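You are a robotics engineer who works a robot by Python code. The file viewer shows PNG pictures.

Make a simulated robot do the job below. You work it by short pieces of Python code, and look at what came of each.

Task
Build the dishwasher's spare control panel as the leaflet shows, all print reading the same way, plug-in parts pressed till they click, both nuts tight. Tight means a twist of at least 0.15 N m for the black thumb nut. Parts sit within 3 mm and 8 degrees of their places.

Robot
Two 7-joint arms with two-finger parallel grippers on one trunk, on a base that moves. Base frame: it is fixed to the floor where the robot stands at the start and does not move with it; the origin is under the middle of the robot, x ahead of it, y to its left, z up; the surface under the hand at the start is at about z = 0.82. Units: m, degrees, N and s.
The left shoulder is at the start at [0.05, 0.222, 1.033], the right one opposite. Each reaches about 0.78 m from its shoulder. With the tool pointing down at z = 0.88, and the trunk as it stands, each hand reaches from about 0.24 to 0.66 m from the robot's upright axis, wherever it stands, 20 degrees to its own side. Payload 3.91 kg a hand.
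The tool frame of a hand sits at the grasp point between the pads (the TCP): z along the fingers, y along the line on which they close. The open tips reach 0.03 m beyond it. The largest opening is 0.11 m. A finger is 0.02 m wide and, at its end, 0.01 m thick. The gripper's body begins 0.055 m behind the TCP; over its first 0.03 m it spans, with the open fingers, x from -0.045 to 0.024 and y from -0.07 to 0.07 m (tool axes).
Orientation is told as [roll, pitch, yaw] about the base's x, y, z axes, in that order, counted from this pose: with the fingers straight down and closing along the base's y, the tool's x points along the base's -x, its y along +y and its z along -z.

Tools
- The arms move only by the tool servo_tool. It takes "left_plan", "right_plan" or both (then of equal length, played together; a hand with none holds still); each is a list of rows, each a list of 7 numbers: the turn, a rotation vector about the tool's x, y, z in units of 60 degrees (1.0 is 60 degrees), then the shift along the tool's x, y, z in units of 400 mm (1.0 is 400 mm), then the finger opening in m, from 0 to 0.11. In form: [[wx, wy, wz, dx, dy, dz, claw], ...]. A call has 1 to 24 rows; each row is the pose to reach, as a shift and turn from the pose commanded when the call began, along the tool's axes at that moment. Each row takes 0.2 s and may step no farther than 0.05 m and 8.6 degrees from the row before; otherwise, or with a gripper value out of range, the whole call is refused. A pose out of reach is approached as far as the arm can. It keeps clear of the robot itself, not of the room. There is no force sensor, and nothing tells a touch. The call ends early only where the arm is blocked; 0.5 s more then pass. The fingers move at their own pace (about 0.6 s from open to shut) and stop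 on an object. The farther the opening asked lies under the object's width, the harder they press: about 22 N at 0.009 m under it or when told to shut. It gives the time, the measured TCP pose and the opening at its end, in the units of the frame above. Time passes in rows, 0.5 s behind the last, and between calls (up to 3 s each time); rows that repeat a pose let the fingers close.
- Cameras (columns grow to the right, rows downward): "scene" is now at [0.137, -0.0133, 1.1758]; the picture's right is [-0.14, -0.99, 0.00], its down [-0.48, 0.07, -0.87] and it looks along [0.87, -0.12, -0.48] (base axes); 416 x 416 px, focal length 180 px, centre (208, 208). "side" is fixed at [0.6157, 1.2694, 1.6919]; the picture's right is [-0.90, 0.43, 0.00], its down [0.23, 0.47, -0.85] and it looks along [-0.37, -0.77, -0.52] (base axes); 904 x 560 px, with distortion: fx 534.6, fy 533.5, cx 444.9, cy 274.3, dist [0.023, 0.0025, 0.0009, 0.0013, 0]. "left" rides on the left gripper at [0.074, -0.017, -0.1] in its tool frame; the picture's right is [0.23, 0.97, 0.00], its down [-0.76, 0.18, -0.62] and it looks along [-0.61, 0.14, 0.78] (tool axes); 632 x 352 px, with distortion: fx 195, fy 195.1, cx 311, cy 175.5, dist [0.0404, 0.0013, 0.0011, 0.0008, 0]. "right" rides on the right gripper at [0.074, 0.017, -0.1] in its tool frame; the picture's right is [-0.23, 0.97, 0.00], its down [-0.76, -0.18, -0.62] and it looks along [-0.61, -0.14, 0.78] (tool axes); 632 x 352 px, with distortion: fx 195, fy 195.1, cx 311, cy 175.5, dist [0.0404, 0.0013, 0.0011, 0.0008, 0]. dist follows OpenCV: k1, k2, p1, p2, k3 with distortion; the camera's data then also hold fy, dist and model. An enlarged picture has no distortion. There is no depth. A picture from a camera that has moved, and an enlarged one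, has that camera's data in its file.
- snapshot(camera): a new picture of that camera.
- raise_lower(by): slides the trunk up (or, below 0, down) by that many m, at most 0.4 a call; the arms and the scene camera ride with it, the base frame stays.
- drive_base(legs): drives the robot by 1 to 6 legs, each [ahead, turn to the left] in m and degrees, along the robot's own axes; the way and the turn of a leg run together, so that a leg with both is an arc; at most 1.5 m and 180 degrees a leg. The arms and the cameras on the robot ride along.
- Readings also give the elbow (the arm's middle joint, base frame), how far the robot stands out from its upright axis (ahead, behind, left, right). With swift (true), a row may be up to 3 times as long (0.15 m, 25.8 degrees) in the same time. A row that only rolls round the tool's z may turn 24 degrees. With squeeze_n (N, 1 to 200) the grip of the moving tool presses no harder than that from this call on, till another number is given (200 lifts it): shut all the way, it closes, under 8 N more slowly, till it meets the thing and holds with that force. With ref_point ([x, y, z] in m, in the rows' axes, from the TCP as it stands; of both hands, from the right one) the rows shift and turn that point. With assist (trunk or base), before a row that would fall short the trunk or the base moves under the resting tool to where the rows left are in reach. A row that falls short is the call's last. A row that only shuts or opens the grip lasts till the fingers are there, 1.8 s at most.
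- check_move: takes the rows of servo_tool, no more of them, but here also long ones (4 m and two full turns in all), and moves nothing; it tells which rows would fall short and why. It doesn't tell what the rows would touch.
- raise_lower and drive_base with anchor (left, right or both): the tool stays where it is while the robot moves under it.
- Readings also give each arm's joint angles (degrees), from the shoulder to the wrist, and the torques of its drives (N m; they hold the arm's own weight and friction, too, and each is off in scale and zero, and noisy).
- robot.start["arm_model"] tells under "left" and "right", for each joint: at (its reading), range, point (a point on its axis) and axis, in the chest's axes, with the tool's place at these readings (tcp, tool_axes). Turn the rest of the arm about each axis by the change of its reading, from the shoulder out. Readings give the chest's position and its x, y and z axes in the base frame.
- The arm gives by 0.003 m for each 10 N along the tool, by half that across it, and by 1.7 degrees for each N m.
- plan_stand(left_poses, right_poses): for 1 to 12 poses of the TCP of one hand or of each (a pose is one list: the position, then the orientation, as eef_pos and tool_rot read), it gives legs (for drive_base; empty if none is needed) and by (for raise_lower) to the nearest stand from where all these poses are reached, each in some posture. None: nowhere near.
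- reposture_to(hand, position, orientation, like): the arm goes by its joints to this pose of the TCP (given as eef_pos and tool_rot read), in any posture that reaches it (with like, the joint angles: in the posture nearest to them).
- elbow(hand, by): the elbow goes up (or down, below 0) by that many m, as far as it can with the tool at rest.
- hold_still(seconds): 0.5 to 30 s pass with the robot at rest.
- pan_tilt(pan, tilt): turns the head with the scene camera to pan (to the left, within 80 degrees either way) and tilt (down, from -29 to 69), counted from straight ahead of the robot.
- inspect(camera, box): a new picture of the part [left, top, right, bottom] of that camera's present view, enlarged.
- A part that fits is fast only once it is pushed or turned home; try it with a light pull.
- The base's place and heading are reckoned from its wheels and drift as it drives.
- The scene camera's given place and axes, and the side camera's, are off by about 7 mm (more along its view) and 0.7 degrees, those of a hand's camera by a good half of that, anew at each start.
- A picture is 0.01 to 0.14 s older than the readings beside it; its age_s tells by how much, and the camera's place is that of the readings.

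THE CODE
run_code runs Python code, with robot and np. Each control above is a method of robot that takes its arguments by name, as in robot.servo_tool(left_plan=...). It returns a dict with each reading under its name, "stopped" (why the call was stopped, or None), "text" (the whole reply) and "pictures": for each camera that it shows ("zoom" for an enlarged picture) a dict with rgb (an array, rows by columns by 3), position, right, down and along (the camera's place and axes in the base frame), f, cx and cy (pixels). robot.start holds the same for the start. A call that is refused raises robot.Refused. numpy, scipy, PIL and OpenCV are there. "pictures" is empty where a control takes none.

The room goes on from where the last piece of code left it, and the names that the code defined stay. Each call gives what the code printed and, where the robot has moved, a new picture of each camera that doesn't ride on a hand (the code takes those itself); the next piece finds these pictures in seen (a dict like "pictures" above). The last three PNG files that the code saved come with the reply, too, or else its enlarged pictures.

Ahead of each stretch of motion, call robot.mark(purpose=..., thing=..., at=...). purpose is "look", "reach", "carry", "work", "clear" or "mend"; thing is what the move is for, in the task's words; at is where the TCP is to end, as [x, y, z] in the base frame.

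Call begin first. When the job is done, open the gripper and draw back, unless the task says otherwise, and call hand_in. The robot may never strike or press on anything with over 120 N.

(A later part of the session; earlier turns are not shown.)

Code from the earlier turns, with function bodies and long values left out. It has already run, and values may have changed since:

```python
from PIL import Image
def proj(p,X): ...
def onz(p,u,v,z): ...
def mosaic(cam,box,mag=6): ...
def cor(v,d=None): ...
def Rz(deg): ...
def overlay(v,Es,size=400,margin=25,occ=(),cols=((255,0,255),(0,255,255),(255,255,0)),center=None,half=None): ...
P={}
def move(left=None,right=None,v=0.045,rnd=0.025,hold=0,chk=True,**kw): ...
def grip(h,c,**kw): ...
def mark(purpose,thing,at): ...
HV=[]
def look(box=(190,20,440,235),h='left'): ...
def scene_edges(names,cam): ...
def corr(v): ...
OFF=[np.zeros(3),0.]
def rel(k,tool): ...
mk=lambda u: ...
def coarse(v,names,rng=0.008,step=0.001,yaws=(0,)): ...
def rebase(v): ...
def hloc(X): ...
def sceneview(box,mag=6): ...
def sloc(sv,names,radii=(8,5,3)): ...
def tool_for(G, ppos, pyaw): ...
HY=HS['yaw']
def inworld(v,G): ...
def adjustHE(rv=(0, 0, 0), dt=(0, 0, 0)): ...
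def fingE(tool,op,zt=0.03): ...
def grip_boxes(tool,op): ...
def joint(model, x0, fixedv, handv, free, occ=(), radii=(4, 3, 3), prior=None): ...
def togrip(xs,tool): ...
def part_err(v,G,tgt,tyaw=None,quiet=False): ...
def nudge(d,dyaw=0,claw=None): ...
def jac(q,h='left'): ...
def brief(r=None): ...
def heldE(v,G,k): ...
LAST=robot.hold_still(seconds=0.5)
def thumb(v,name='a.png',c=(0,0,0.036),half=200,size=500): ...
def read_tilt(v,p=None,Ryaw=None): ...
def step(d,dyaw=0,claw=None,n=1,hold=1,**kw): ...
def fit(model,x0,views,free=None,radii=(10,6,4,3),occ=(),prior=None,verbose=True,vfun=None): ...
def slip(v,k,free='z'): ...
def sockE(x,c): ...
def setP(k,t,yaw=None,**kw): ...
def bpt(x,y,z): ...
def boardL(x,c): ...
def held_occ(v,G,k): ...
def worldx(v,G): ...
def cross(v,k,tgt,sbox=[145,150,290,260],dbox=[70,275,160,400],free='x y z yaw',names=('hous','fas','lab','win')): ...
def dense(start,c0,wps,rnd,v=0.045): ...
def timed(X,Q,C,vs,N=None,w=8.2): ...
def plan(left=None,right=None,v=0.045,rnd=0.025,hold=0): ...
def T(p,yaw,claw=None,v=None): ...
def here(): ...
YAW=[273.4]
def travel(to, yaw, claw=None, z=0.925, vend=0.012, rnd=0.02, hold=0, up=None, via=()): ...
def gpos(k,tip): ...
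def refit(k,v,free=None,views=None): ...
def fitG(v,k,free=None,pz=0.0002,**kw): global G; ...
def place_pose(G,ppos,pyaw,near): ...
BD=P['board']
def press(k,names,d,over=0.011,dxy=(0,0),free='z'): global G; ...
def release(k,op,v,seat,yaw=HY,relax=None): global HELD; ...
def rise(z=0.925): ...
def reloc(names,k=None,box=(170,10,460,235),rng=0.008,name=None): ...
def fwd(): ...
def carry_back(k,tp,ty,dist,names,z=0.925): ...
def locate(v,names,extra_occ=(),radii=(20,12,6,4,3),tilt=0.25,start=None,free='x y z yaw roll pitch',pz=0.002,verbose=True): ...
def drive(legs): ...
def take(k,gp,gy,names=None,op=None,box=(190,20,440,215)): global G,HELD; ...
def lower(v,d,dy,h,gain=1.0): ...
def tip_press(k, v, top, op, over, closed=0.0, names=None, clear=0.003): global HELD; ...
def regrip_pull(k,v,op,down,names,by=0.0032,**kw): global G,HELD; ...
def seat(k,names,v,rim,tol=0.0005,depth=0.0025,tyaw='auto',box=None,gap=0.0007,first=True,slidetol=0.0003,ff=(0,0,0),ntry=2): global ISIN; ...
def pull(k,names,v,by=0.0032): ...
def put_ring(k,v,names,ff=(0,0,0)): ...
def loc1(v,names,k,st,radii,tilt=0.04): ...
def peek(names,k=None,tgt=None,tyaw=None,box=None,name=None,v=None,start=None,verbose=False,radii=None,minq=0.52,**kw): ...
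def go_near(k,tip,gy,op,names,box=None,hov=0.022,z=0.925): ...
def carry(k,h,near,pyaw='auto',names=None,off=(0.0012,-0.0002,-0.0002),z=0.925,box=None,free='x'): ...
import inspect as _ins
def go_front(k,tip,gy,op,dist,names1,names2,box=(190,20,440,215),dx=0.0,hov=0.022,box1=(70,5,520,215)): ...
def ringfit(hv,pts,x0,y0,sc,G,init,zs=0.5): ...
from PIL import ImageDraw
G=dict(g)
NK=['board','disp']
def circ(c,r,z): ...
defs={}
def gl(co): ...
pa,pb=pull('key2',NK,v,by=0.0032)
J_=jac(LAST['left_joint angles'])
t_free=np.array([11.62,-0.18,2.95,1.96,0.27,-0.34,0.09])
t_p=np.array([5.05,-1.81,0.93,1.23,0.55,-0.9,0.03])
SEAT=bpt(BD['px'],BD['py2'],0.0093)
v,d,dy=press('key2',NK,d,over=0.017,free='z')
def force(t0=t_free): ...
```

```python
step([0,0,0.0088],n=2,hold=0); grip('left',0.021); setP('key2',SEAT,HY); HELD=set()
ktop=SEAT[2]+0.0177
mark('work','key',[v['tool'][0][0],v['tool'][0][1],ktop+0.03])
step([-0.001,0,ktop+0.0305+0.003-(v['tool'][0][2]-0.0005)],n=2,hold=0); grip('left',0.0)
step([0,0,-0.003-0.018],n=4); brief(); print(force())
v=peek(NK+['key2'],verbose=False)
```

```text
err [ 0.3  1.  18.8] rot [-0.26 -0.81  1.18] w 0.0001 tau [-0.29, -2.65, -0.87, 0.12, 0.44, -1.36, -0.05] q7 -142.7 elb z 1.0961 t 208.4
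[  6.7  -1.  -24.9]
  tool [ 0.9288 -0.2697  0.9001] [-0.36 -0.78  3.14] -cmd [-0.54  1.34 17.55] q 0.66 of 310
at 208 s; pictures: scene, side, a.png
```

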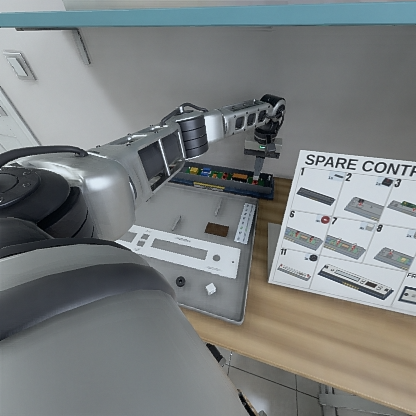

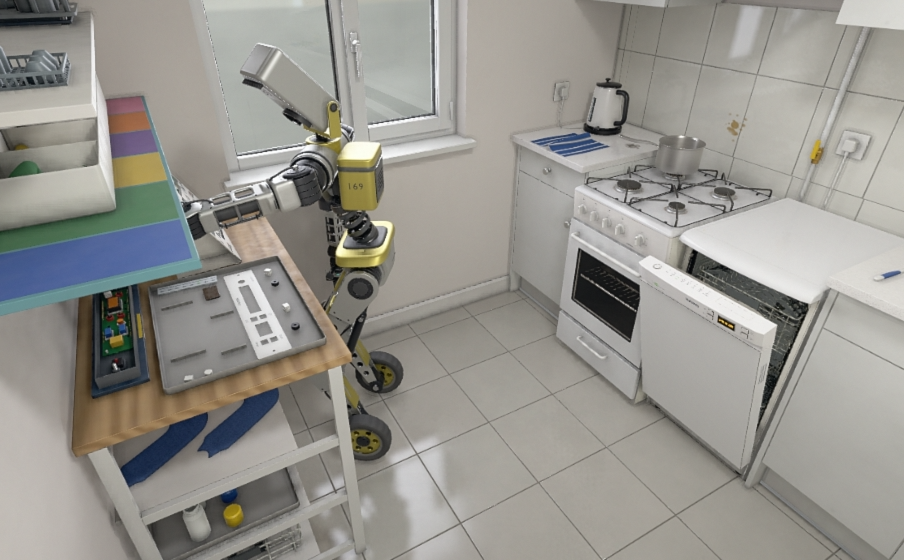

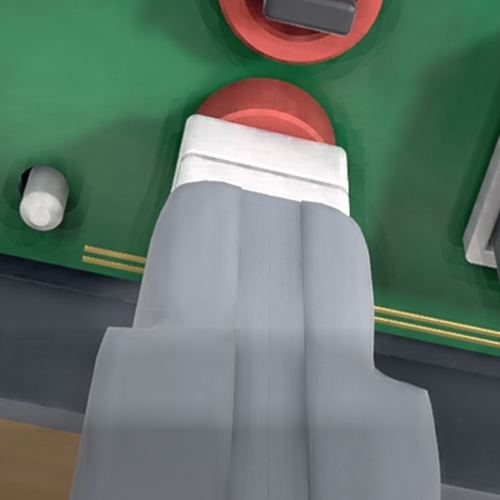

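```python
over=v['tool'][0][2]-v['cmd'][0][2]
step([0,0,over+0.0015],n=3,hold=0); grip('left',0.024); step([0,0,-0.0015-0.010],n=2,hold=0); grip('left',0.0); brief()
HELD={'key2'}; w=peek(NK,'key2'); G=rel('key2',w['tool']); G['y']=0.; G['yaw']=0.1; fitG(w,'key2','x',radii=(8,5,3)); part_err(w,G,SEAT,HY)
pa,pb=pull('key2',NK,w,by=0.0032)
```

```text
err [0.1 1.5 0.1] rot [-0.08 -0.3   1.08] w 0.0173 tau [11.67, 1.03, 3.04, 1.38, -0.07, 0.0, 0.03] q7 -142.5 elb z 1.0898 t 211.3
  tool [ 0.9288 -0.2695  0.8901] [-0.16 -0.29  3.07] -cmd [-0.51  1.54 -0.08] q 0.67 of 269
x=-0.09(0.03) | n 34 / 35 inl 1.00 med 0.37
part minus seat (housing axes, mm) [-0.35 -0.17 -0.  ] yaw -0.23
err [0.8 1.3 0.3] rot [-0.08 -0.4   1.18] w 0.0173 tau [12.18, 0.1, 2.98, 1.41, 0.07, -0.12, -0.01] q7 -142.5 elb z 1.091 t 212.2
in-hand change mm {'z': np.float64(-0.0)}
start: stayed
  tool [ 0.9287 -0.2697  0.8925] [-0.17 -0.3   2.89] -cmd [-0.56  1.41 -0.8 ] q 0.60 of 296
part minus seat (housing axes, mm) [-0.41 -0.32  2.4 ] yaw -0.42
start: rose
  tool [ 0.9289 -0.2697  0.8926] [-0.16 -0.33  3.06] -cmd [-0.37  1.42 -0.69] q 0.67 of 296
part minus seat (housing axes, mm) [-0.2  -0.31  2.51] yaw -0.24
at 212 s; pictures: scene, side, a.png
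```

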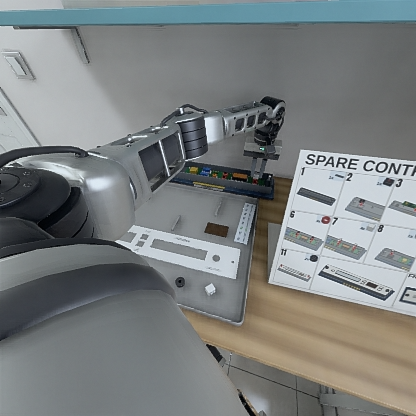

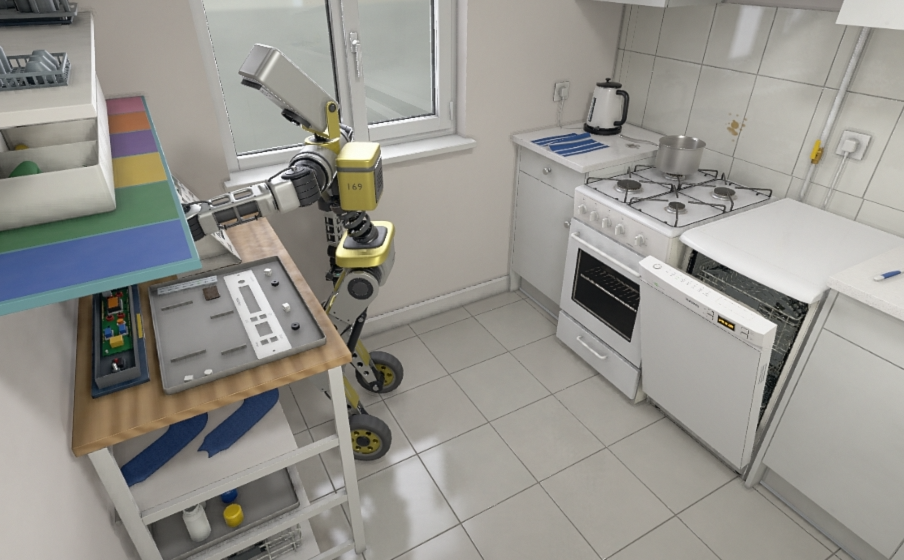

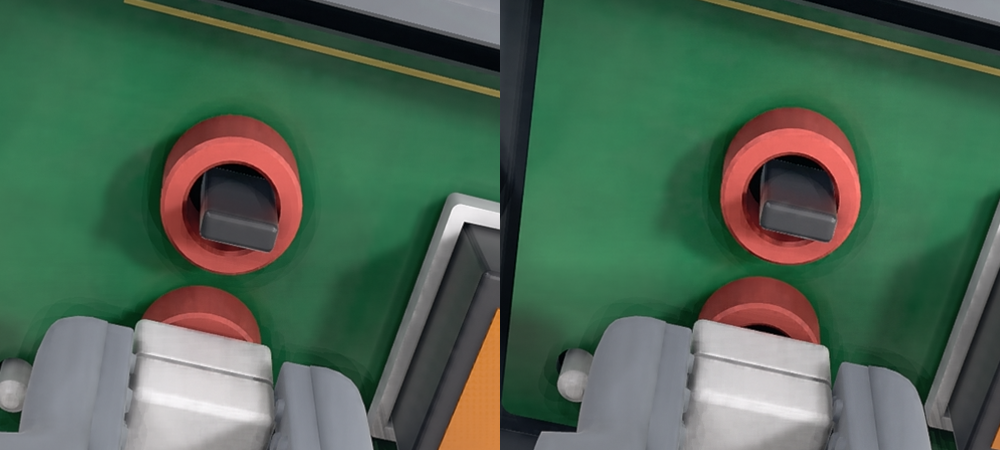

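```python
v,d,dy=pb
mark('work','key',v['tool'][0]-[0,0,0.003]); step([0,0,-0.0035],n=1,hold=0)
release('key2',0.024,v,SEAT,relax=0); P['key2']['z']=SEAT[2]
gp=gpos('key1',0.007)+np.array([0,-0.002,0]); mark('reach','key',gp+[0,0,0.02]); OFF[:]=[np.zeros(3),0.]
travel(gp+[0,0,0.02],75.3,0.026); brief()
v=peek(['key1','btn'],box=(170,0,460,215),name='a.png')
```

```text
err [-7.2 -1.9 -2.2] rot [-0.1  -0.39  0.96] w 0.0253 tau [0.77, 7.65, 4.27, -1.09, -0.04, -0.1, 0.08] q7 -104.4 elb z 1.1652 t 217.1
  tool [0.7476 0.171  0.8766] [-0.42  0.09 76.42] -cmd [-4.76 -0.15 -3.07] q 0.38 of 128
Traceback (most recent call last):
  File "code121", line 6, in <module>
    v=peek(['key1','btn'],box=(170,0,460,215),name='a.png')
  File "code82", line 29, in peek
    if v['good']<minq: show(v,'b.png',scale=0.7); raise RuntimeError('poor fit')
                                                  ^^^^^^^^^^^^^^^^^^^^^^^^^^^^^^
RuntimeError: poor fit
at 217 s; pictures: scene, side, a.png, b.png
```

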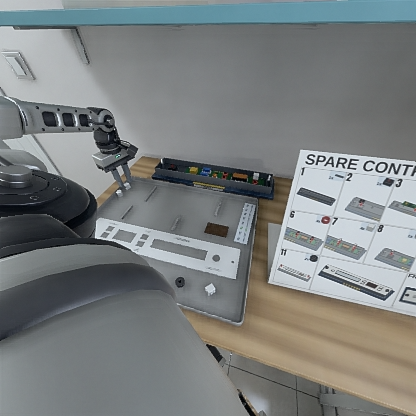

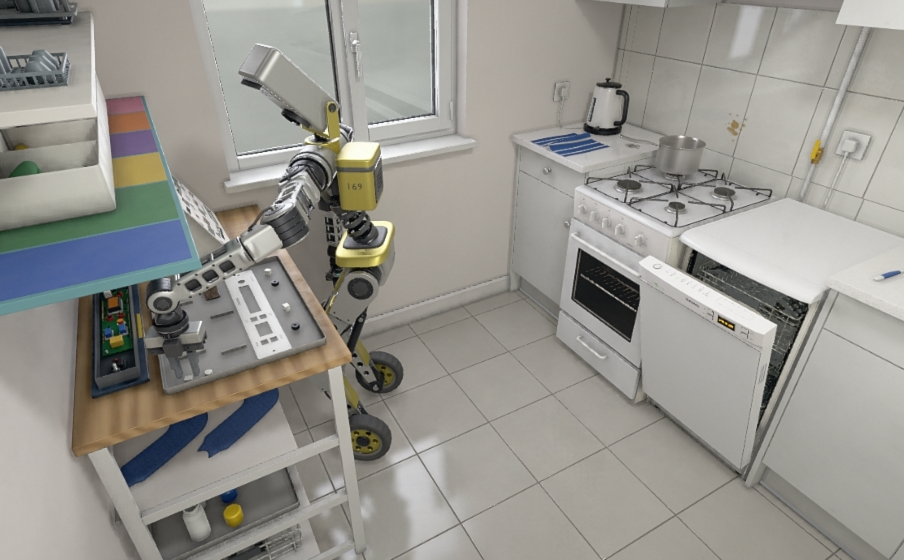

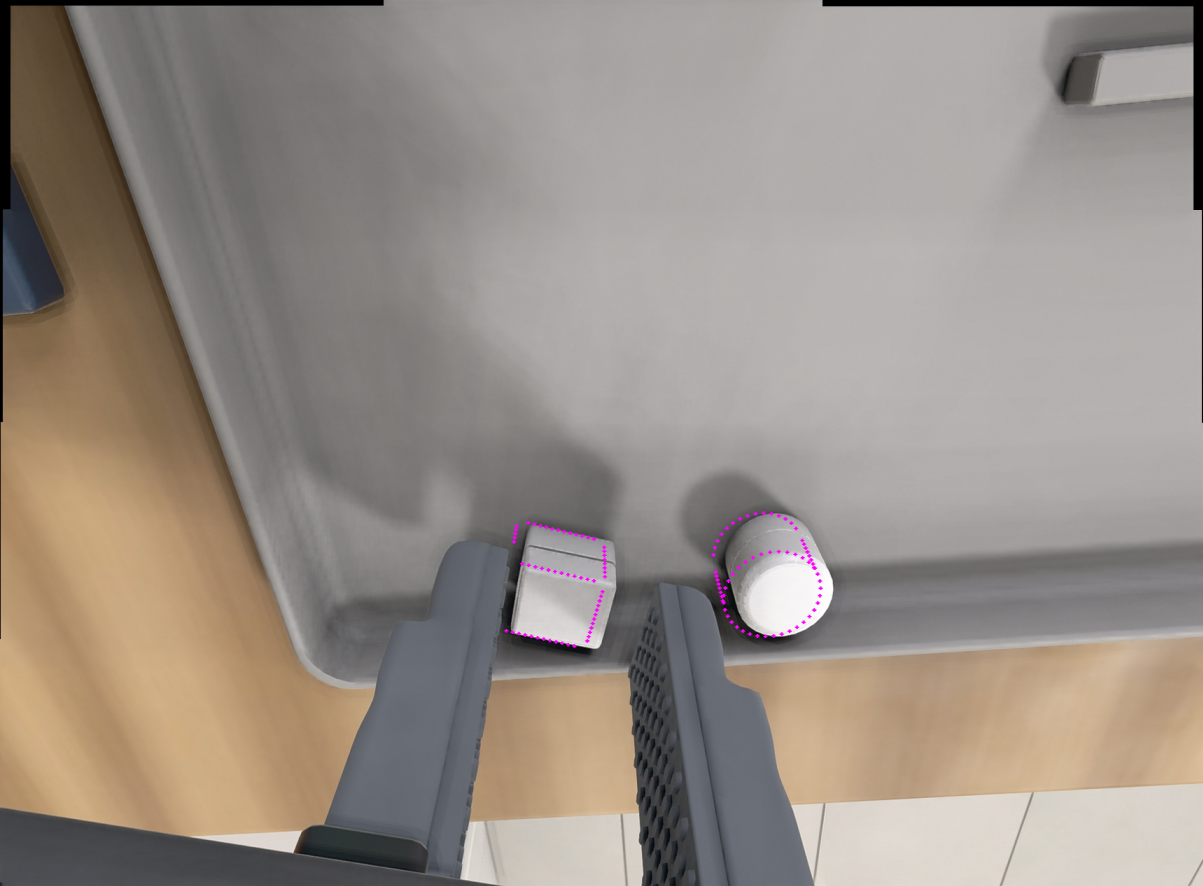

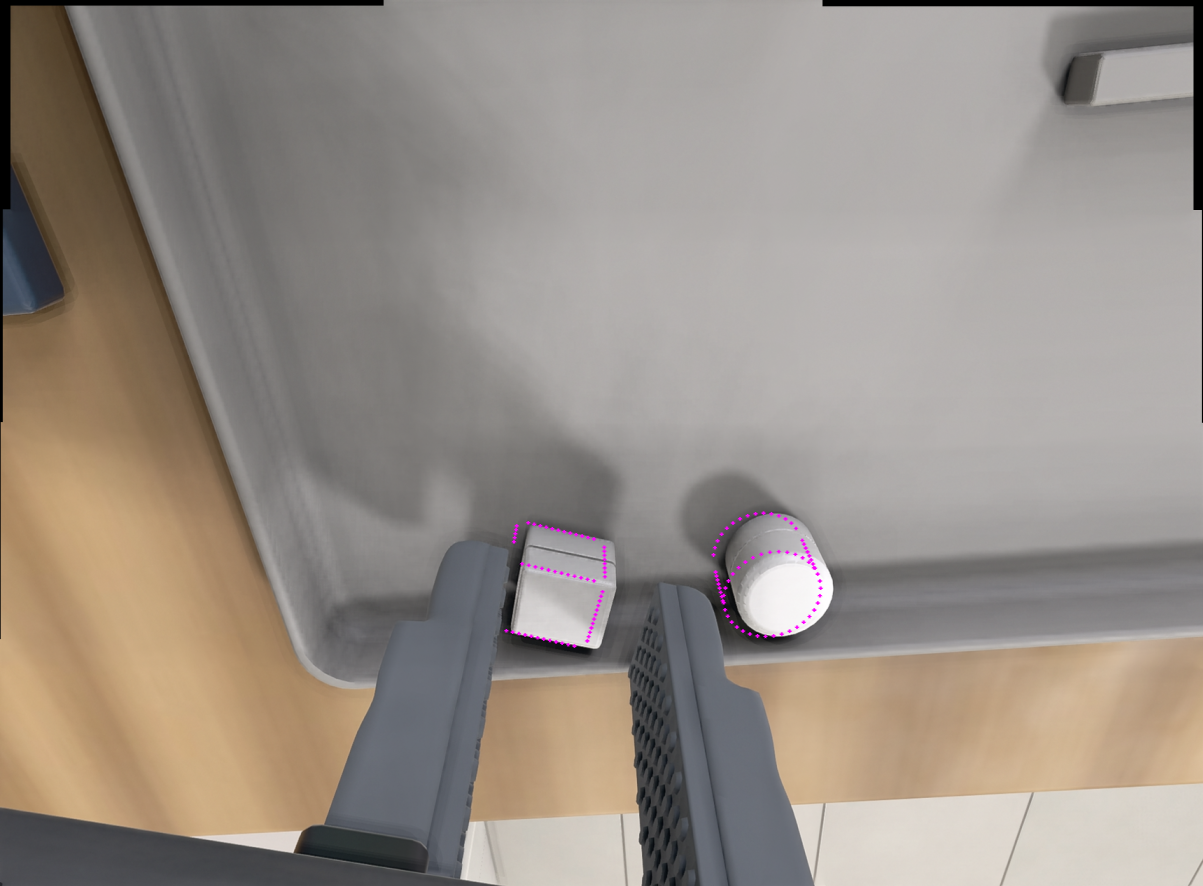

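```python
v=HV[-1]
v=peek(['key1','btn'],v=v,start=(v['tool'][0]+[0.0025,-0.0003,0],v['tool'][1]),radii=(12,8,5,3),name='a.png')
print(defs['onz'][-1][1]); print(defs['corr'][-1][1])
for p_ in [(500,680),(620,674),(760,665),(1000,650)]:
    print('rim outer',onz(v,np.array(p_)/0.7,0.840))
for p_ in [(900,566),(1100,552),(380,600)]: print('wall foot',onz(v,np.array(p_)/0.7,0.8227))
```

```text
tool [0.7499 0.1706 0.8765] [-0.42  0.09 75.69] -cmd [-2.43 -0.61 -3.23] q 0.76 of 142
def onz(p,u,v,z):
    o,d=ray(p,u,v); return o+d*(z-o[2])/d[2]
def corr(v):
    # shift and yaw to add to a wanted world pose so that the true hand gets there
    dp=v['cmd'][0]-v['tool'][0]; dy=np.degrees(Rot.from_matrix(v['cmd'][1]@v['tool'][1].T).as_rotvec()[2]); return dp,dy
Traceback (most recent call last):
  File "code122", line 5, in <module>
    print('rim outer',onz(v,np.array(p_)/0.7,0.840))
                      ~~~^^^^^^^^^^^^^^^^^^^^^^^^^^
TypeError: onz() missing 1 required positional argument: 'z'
at 217 s; pictures: a.png
```

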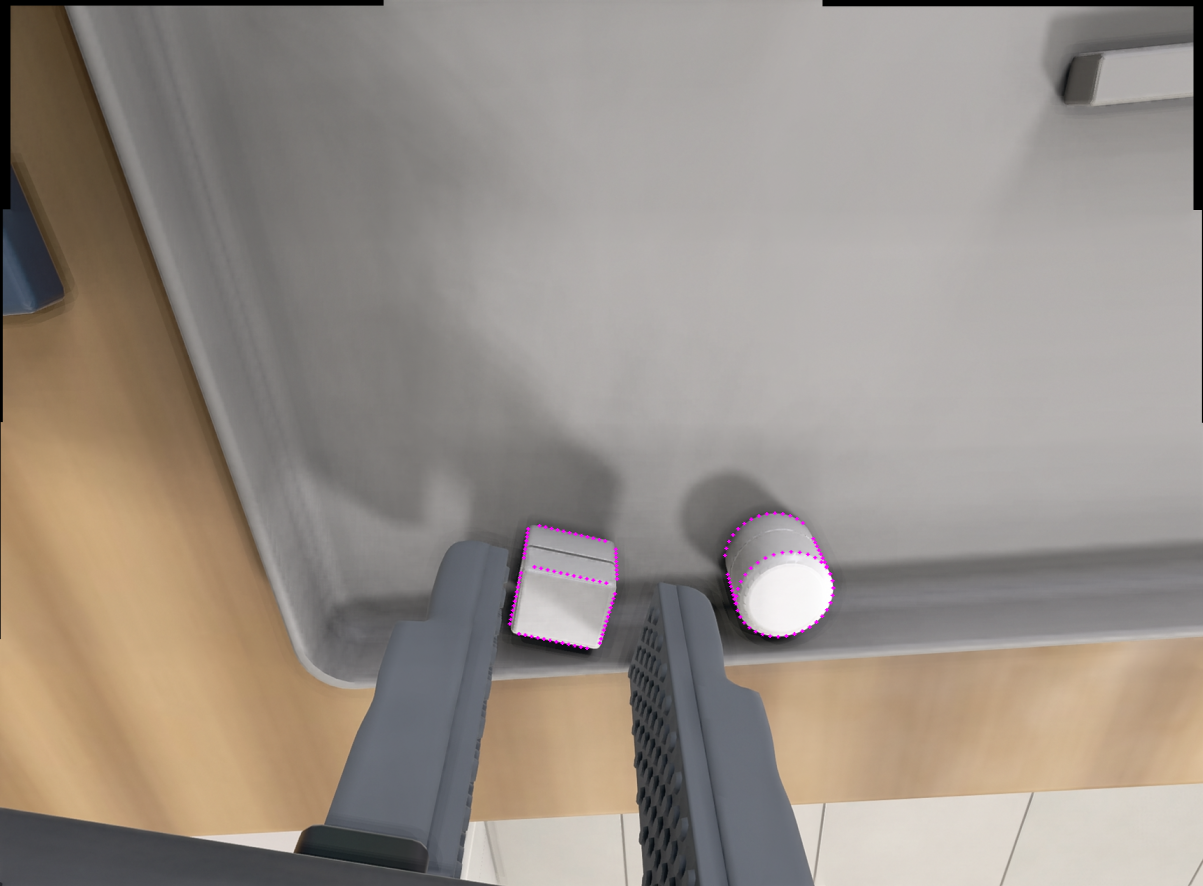

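```python
for p_ in [(500,680),(620,674),(760,665),(1000,650)]:
    print('rim outer',onz(v,p_[0]/0.7,p_[1]/0.7,0.840))
for p_ in [(900,566),(1100,552),(380,600)]: print('wall foot',onz(v,p_[0]/0.7,p_[1]/0.7,0.8227))
for sx in(1,-1):
    for ox in (0.013,0.023): print((gp+Rz(75.3)@np.array([0.01,sx*ox,0]))[:2])
```

```text
rim outer [0.7654 0.1898 0.84  ]
rim outer [0.7411 0.1885 0.84  ]
rim outer [0.7132 0.1866 0.84  ]
rim outer [0.6666 0.1834 0.84  ]
wall foot [0.6831 0.1739 0.8227]
wall foot [0.6432 0.1712 0.8227]
wall foot [0.7919 0.1809 0.8227]
[0.7423 0.1842]
[0.7327 0.1867]
[0.7675 0.1776]
[0.7771 0.175 ]
at 217 s; pictures: none, as the robot has not moved
```

```python
s2=cor(mosaic('side',[150,340,260,410])); print(s2['rgb'].shape)
s1=sceneview([95,165,160,215]); print(s1['rgb'].shape)
def dots(vw,X,sc,col='magenta',im=None,rad=1.5):
    im=im or Image.fromarray(vw['rgb']).resize((int(vw['rgb'].shape[1]*sc),int(vw['rgb'].shape[0]*sc)),Image.BICUBIC); dr=ImageDraw.Draw(im)
    for p in proj(vw,X):
        p=(p+0.5)*sc; dr.ellipse([p[0]-rad,p[1]-rad,p[0]+rad,p[1]+rad],fill=col)
    return im
for vw,nm,sc in((s2,'b.png',1.6),(s1,'c.png',2.4)):
    im=dots(vw,scene_edges(['key1','btn'],vw['position'])[::2,:3],sc)
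    for z,col in((0.840,'cyan'),(0.835,'yellow'),(0.830,'red')):
        A=onz(v,500/.7,680/.7,z); B=onz(v,1000/.7,650/.7,z); im=dots(vw,np.linspace(A,B,20),sc,col,im)
    im.save(nm)
```

```text
(565, 905, 3)
(419, 420, 3)
at 217 s; pictures: b.png, c.png
```

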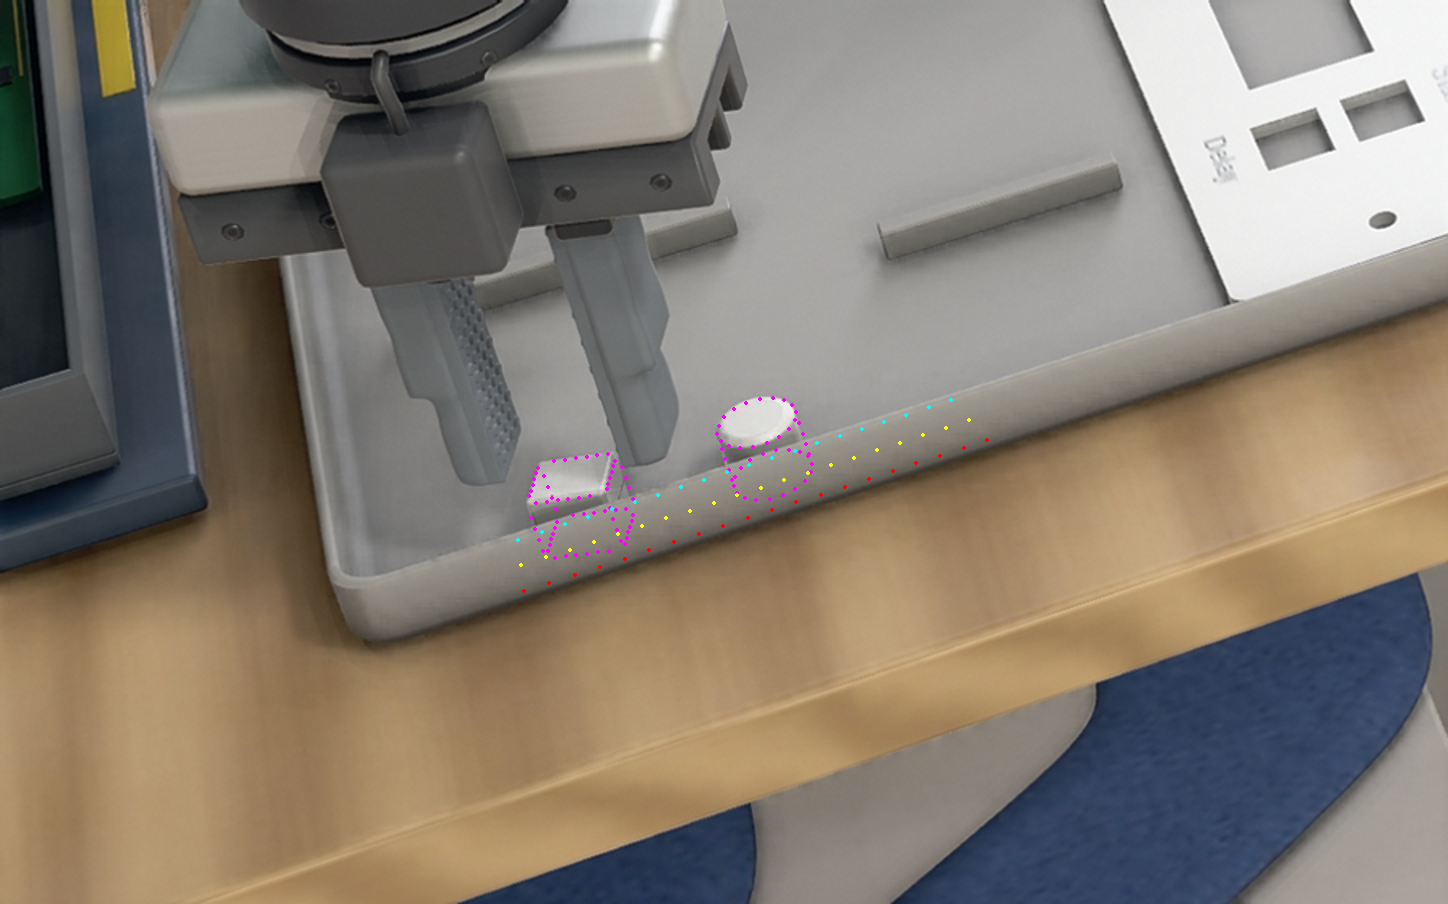

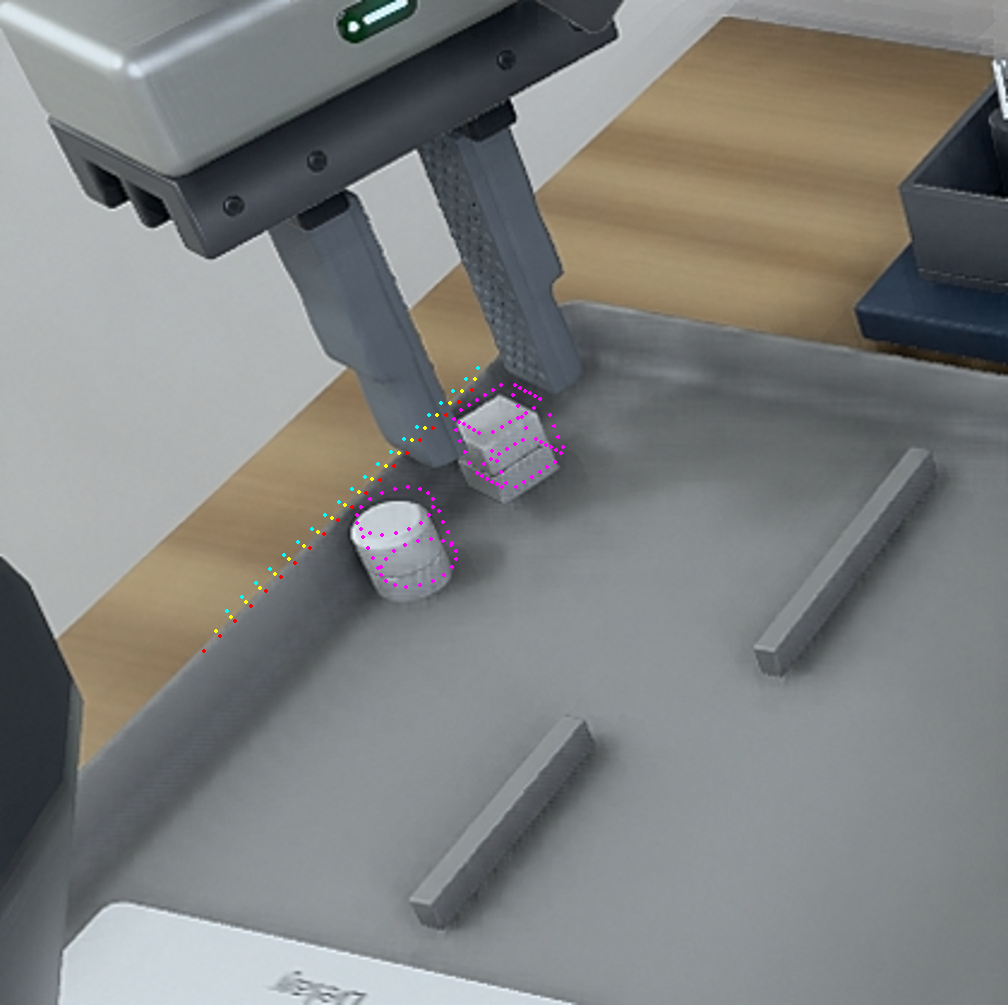

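```python
gp=gpos('key1',0.008)+Rz(75.3)@np.array([-0.0065,0,0])
OFF[:]=corr(v); mark('reach','key',gp)
move(left=[T(gp+[0,0,0.013],75.3,0.0235),T(gp,75.3,0.0235)],v=0.008,rnd=0.003); YAW[0]=75.3; brief()
w=look((170,0,460,215)); pm=v['tool'][0]+((w['meas'][0]+w['camtool'][0])-(v['meas'][0]+v['camtool'][0]))/2
w=peek(['key1','btn'],v=w,start=(pm,v['tool'][1]),radii=(12,8,5,3),name='a.png'); print(gp)
```

```text
err [-7.3 -3.  -2.2] rot [-0.17 -0.26  0.95] w 0.0234 tau [0.73, 7.83, 4.48, -0.89, -0.19, -0.11, 0.09] q7 -104.3 elb z 1.1603 t 218.3
  tool [0.7508 0.1668 0.8609] [-0.42  0.1  75.33] -cmd [-2.35 -0.67 -3.08] q 0.75 of 136
[0.7507 0.1669 0.8607]
at 218 s; pictures: scene, side, a.png
```

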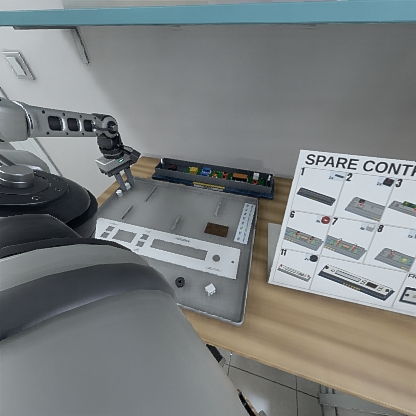

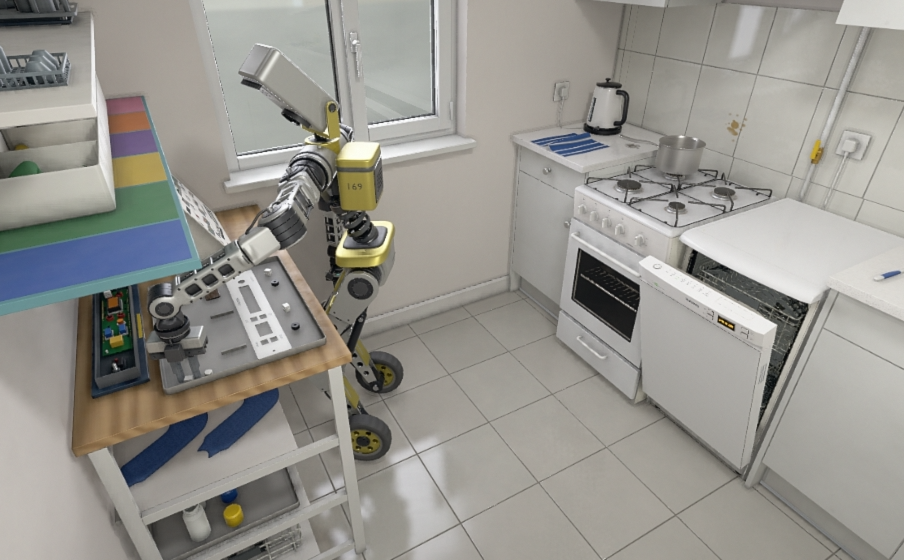

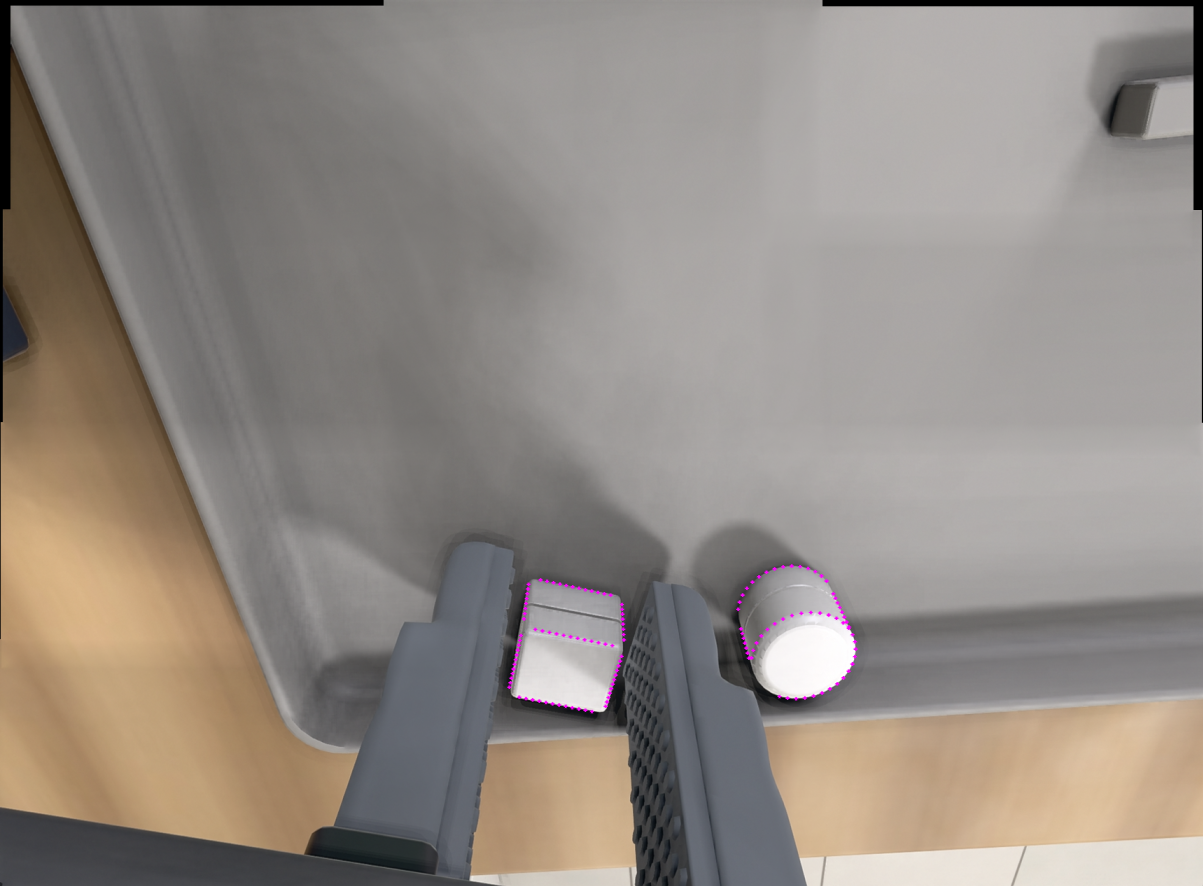

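```python
grip('left',0.0); brief(); HELD={'key1'}
G=rel('key1',w['tool']); G['y']=0.; G['yaw']=0.1; print(G)
w=look(); fitG(w,'key1','x yaw',radii=(8,5,3)); Image.fromarray(overlay(w,heldE(w,G,'key1'),500,60)).save('c.png')
assert 0.016<LAST['left_grip_width']<0.019
SEAT=bpt(BD['px'],BD['py1'],0.0093)
NK=['board','disp','buz','relA','relB']
v,d,dy=carry('key1',0.014,3.4,names=NK,off=(0.0002,-0.0008,0.0008),free='x yaw')
```

```text
err [-7.2 -3.1 -2.3] rot [-0.17 -0.26  0.95] w 0.0172 tau [1.43, 8.33, 4.43, -0.9, -0.04, 0.0, 0.03] q7 -104.3 elb z 1.1603 t 218.8
{'x': np.float64(0.00660637504437236), 'y': 0.0, 'z': np.float64(-0.03813892520236468), 'yaw': 0.1, 'L': 0.0179, 'W': 0.0148, 'H': 0.0177}
x=7.01(0.03) yaw=0.93(0.50) | n 33 / 33 inl 0.85 med 0.53
err [-1.8 -1.2 -0.4] rot [ 0.02 -0.4   0.99] w 0.0172 tau [9.39, 2.65, 3.99, 0.95, -0.08, -0.1, -0.01] q7 -145.6 elb z 1.0918 t 222.1
x=7.04(0.04) yaw=-0.01(0.58) | n 29 / 33 inl 0.97 med 0.66
  tool [ 0.9155 -0.1574  0.9045] [-0.01 -0.4   2.5 ] -cmd [-0.15 -0.3  -0.85] q 0.66 of 717
part minus seat (housing axes, mm) [ 0.28 -1.11 14.  ] yaw -0.92
at 222 s; pictures: scene, side, c.png, b.png
```

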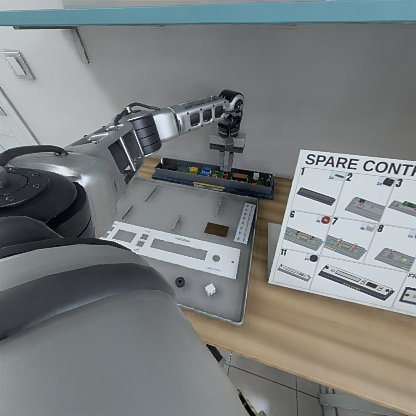

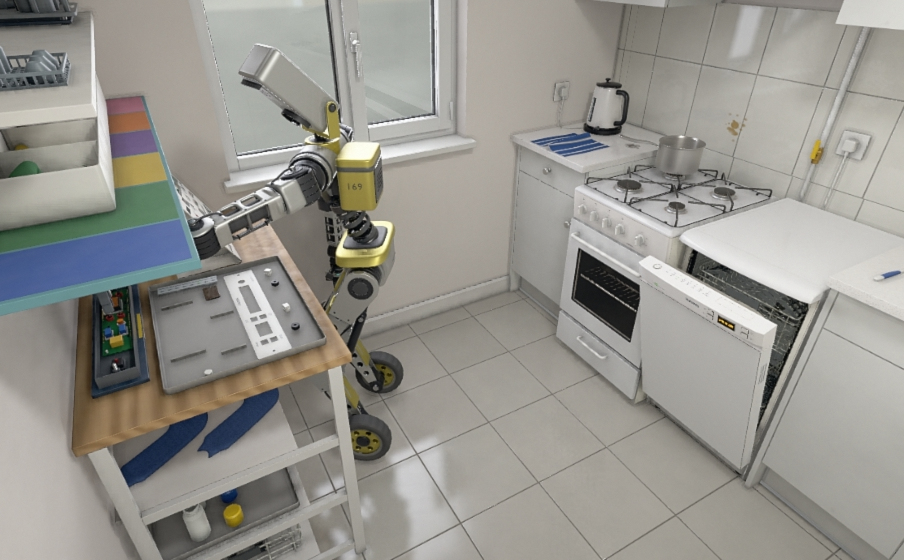

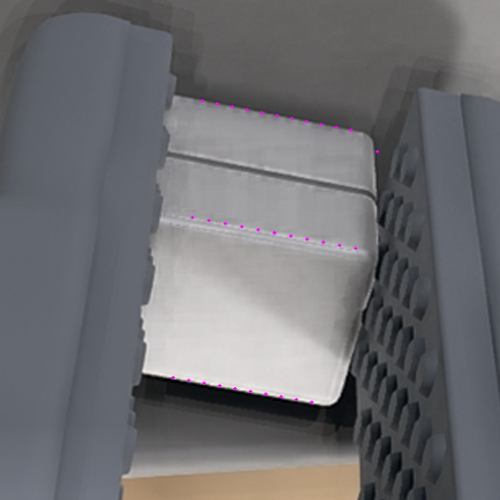

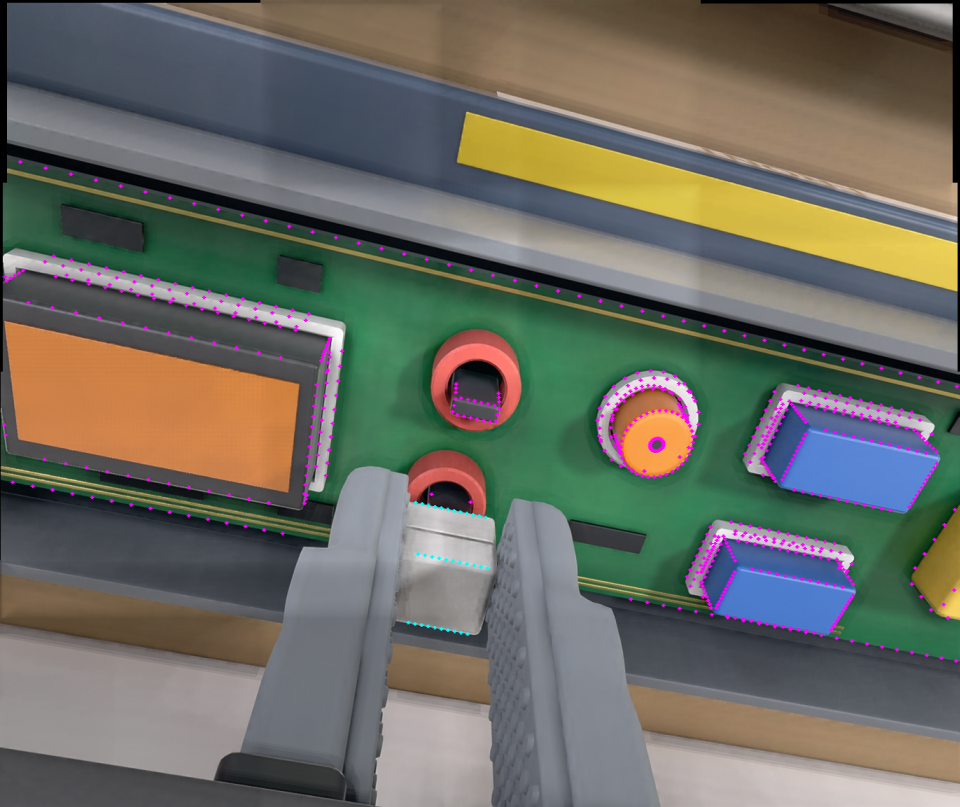

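```python
def put_key(k,v,names,ff=(0,0,0),rim=0.0055,tol=(0.00065,0.00065)):
    v,d,dy=seat(k,names,v,rim,tol=tol,ff=ff,depth=0.003,ntry=1)
    if not ISIN: return v,d,dy
    step([0,0,-d[2]-0.002],n=2); brief()
    v=look(); slip(v,k); return peek(names,k,SEAT,HY if 'yaw' in P[k] else None,v=v)
v,d,dy=put_key('key1',v,NK,ff=(0.0,0.0003,0))
```

```text
err [-1.7  0.2 -0. ] rot [ 0.12 -0.29  0.88] w 0.0172 tau [9.19, 2.82, 3.85, 1.49, -0.04, -0.08, 0.08] q7 -144.7 elb z 1.0886 t 223.2
  tool [ 0.9141 -0.1551  0.8969] [ 0.01 -0.34  3.35] -cmd [-1.25  1.32 -0.59] q 0.64 of 717
part minus seat (housing axes, mm) [-1.07  1.39  6.45] yaw -0.06
err [-2.7  0.8 -1. ] rot [ 0.22 -0.29  0.78] w 0.0172 tau [9.98, 2.66, 3.91, 1.12, -0.17, 0.02, 0.08] q7 -144.9 elb z 1.0856 t 223.9
  tool [ 0.9156 -0.1569  0.8965] [ 0.09 -0.28  3.34] -cmd [-0.79  0.64 -0.99] q 0.64 of 693
part minus seat (housing axes, mm) [ 0.27 -0.51  6.05] yaw -0.08
err [-1.6  0.9  0.3] rot [ 0.22 -0.29  0.88] w 0.0172 tau [9.36, 3.43, 4.03, 1.73, -0.06, -0.1, 0.06] q7 -145.0 elb z 1.0853 t 224.7
  tool [ 0.9154 -0.1569  0.8935] [ 0.11 -0.33  3.29] -cmd [-1.02  0.67 -0.49] q 0.64 of 692
part minus seat (housing axes, mm) [ 0.08 -0.46  3.  ] yaw -0.12
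IN
err [-1.6  0.9  1.7] rot [ 0.12 -0.29  0.88] w 0.0172 tau [8.39, 2.82, 3.53, 1.09, -0.07, -0.05, 0.02] q7 -145.1 elb z 1.0841 t 225.4
in-hand change mm {'z': np.float64(-0.01)}
  tool [ 0.9153 -0.1568  0.8904] [ 0.02 -0.36  3.29] -cmd [-1.09  0.75  1.43] q 0.63 of 724
part minus seat (housing axes, mm) [ 0.03 -0.44 -0.07] yaw -0.12
at 225 s; pictures: scene, side, a.png
```

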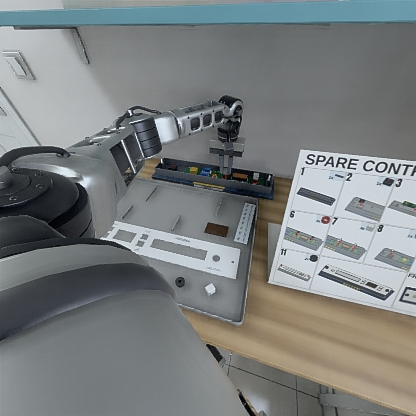

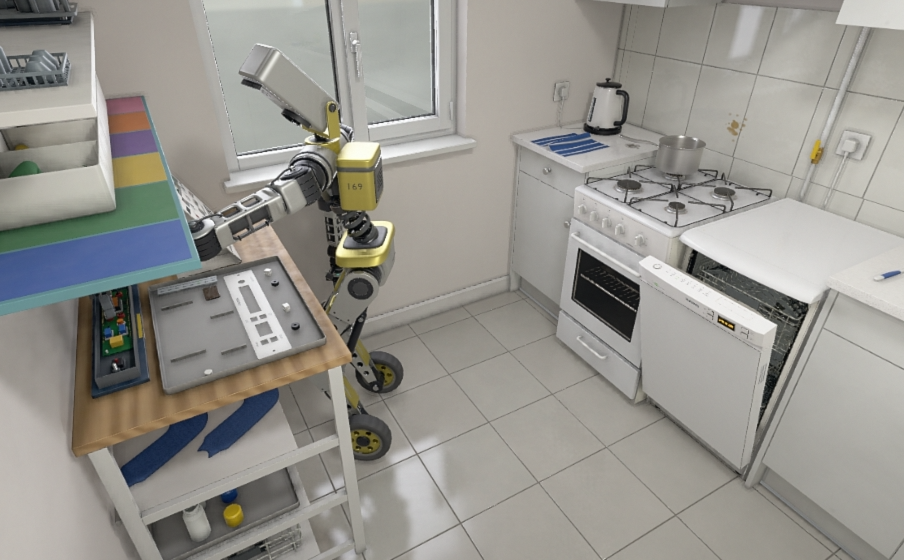

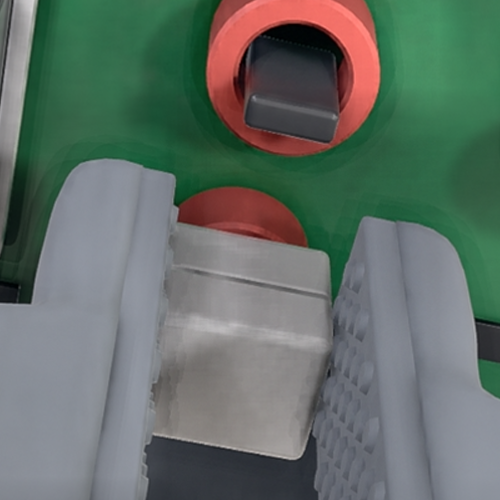

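```python
release('key1',0.024,v,SEAT,relax=0.0012); P['key1']['z']=SEAT[2]; rise()
v=go_front('key3',0.006,13.5,0.028,0.16,['hous','win','lab','btn'],['key3','nut1','nut2','fas'],box=(130,20,500,215),box1=(40,5,590,230))
```

```text
base [0.0878, -0.2175, -28.3] chest [0.0906, -0.2186, 1.1349]
coarse 89.83142296630251 (np.float64(0.0019999999999999914), np.float64(0.0019999999999999914), 0)
x=-1.12(0.09) y=-0.09(0.10) z=0.44(0.04) yaw=-0.21(0.02) roll=-0.05(0.02) pitch=-0.10(0.03) | n 258 / 272 inl 0.84 med 0.32
  tool [ 0.7751 -0.0787  0.925 ] [ 0.01 -0.45  3.57] -cmd [0.88 1.91 0.44] good 221/271
base in world [ 0.0909 -0.2263] dz -0.0001 dyaw 0.25
err [-0.6 -2.3 -1.6] rot [ 0.09 -0.39  0.55] w 0.0271 tau [2.51, 5.78, 3.84, 0.79, 0.01, 0.1, 0.03] q7 -99.1 elb z 1.155 t 232.4
  tool [ 0.4918 -0.0248  0.8786] [-0.05 -0.41 13.41] -cmd [ 0.1  -0.64 -2.11] q 0.79 of 284
at 232 s; pictures: scene, side, b.png, a.png
```

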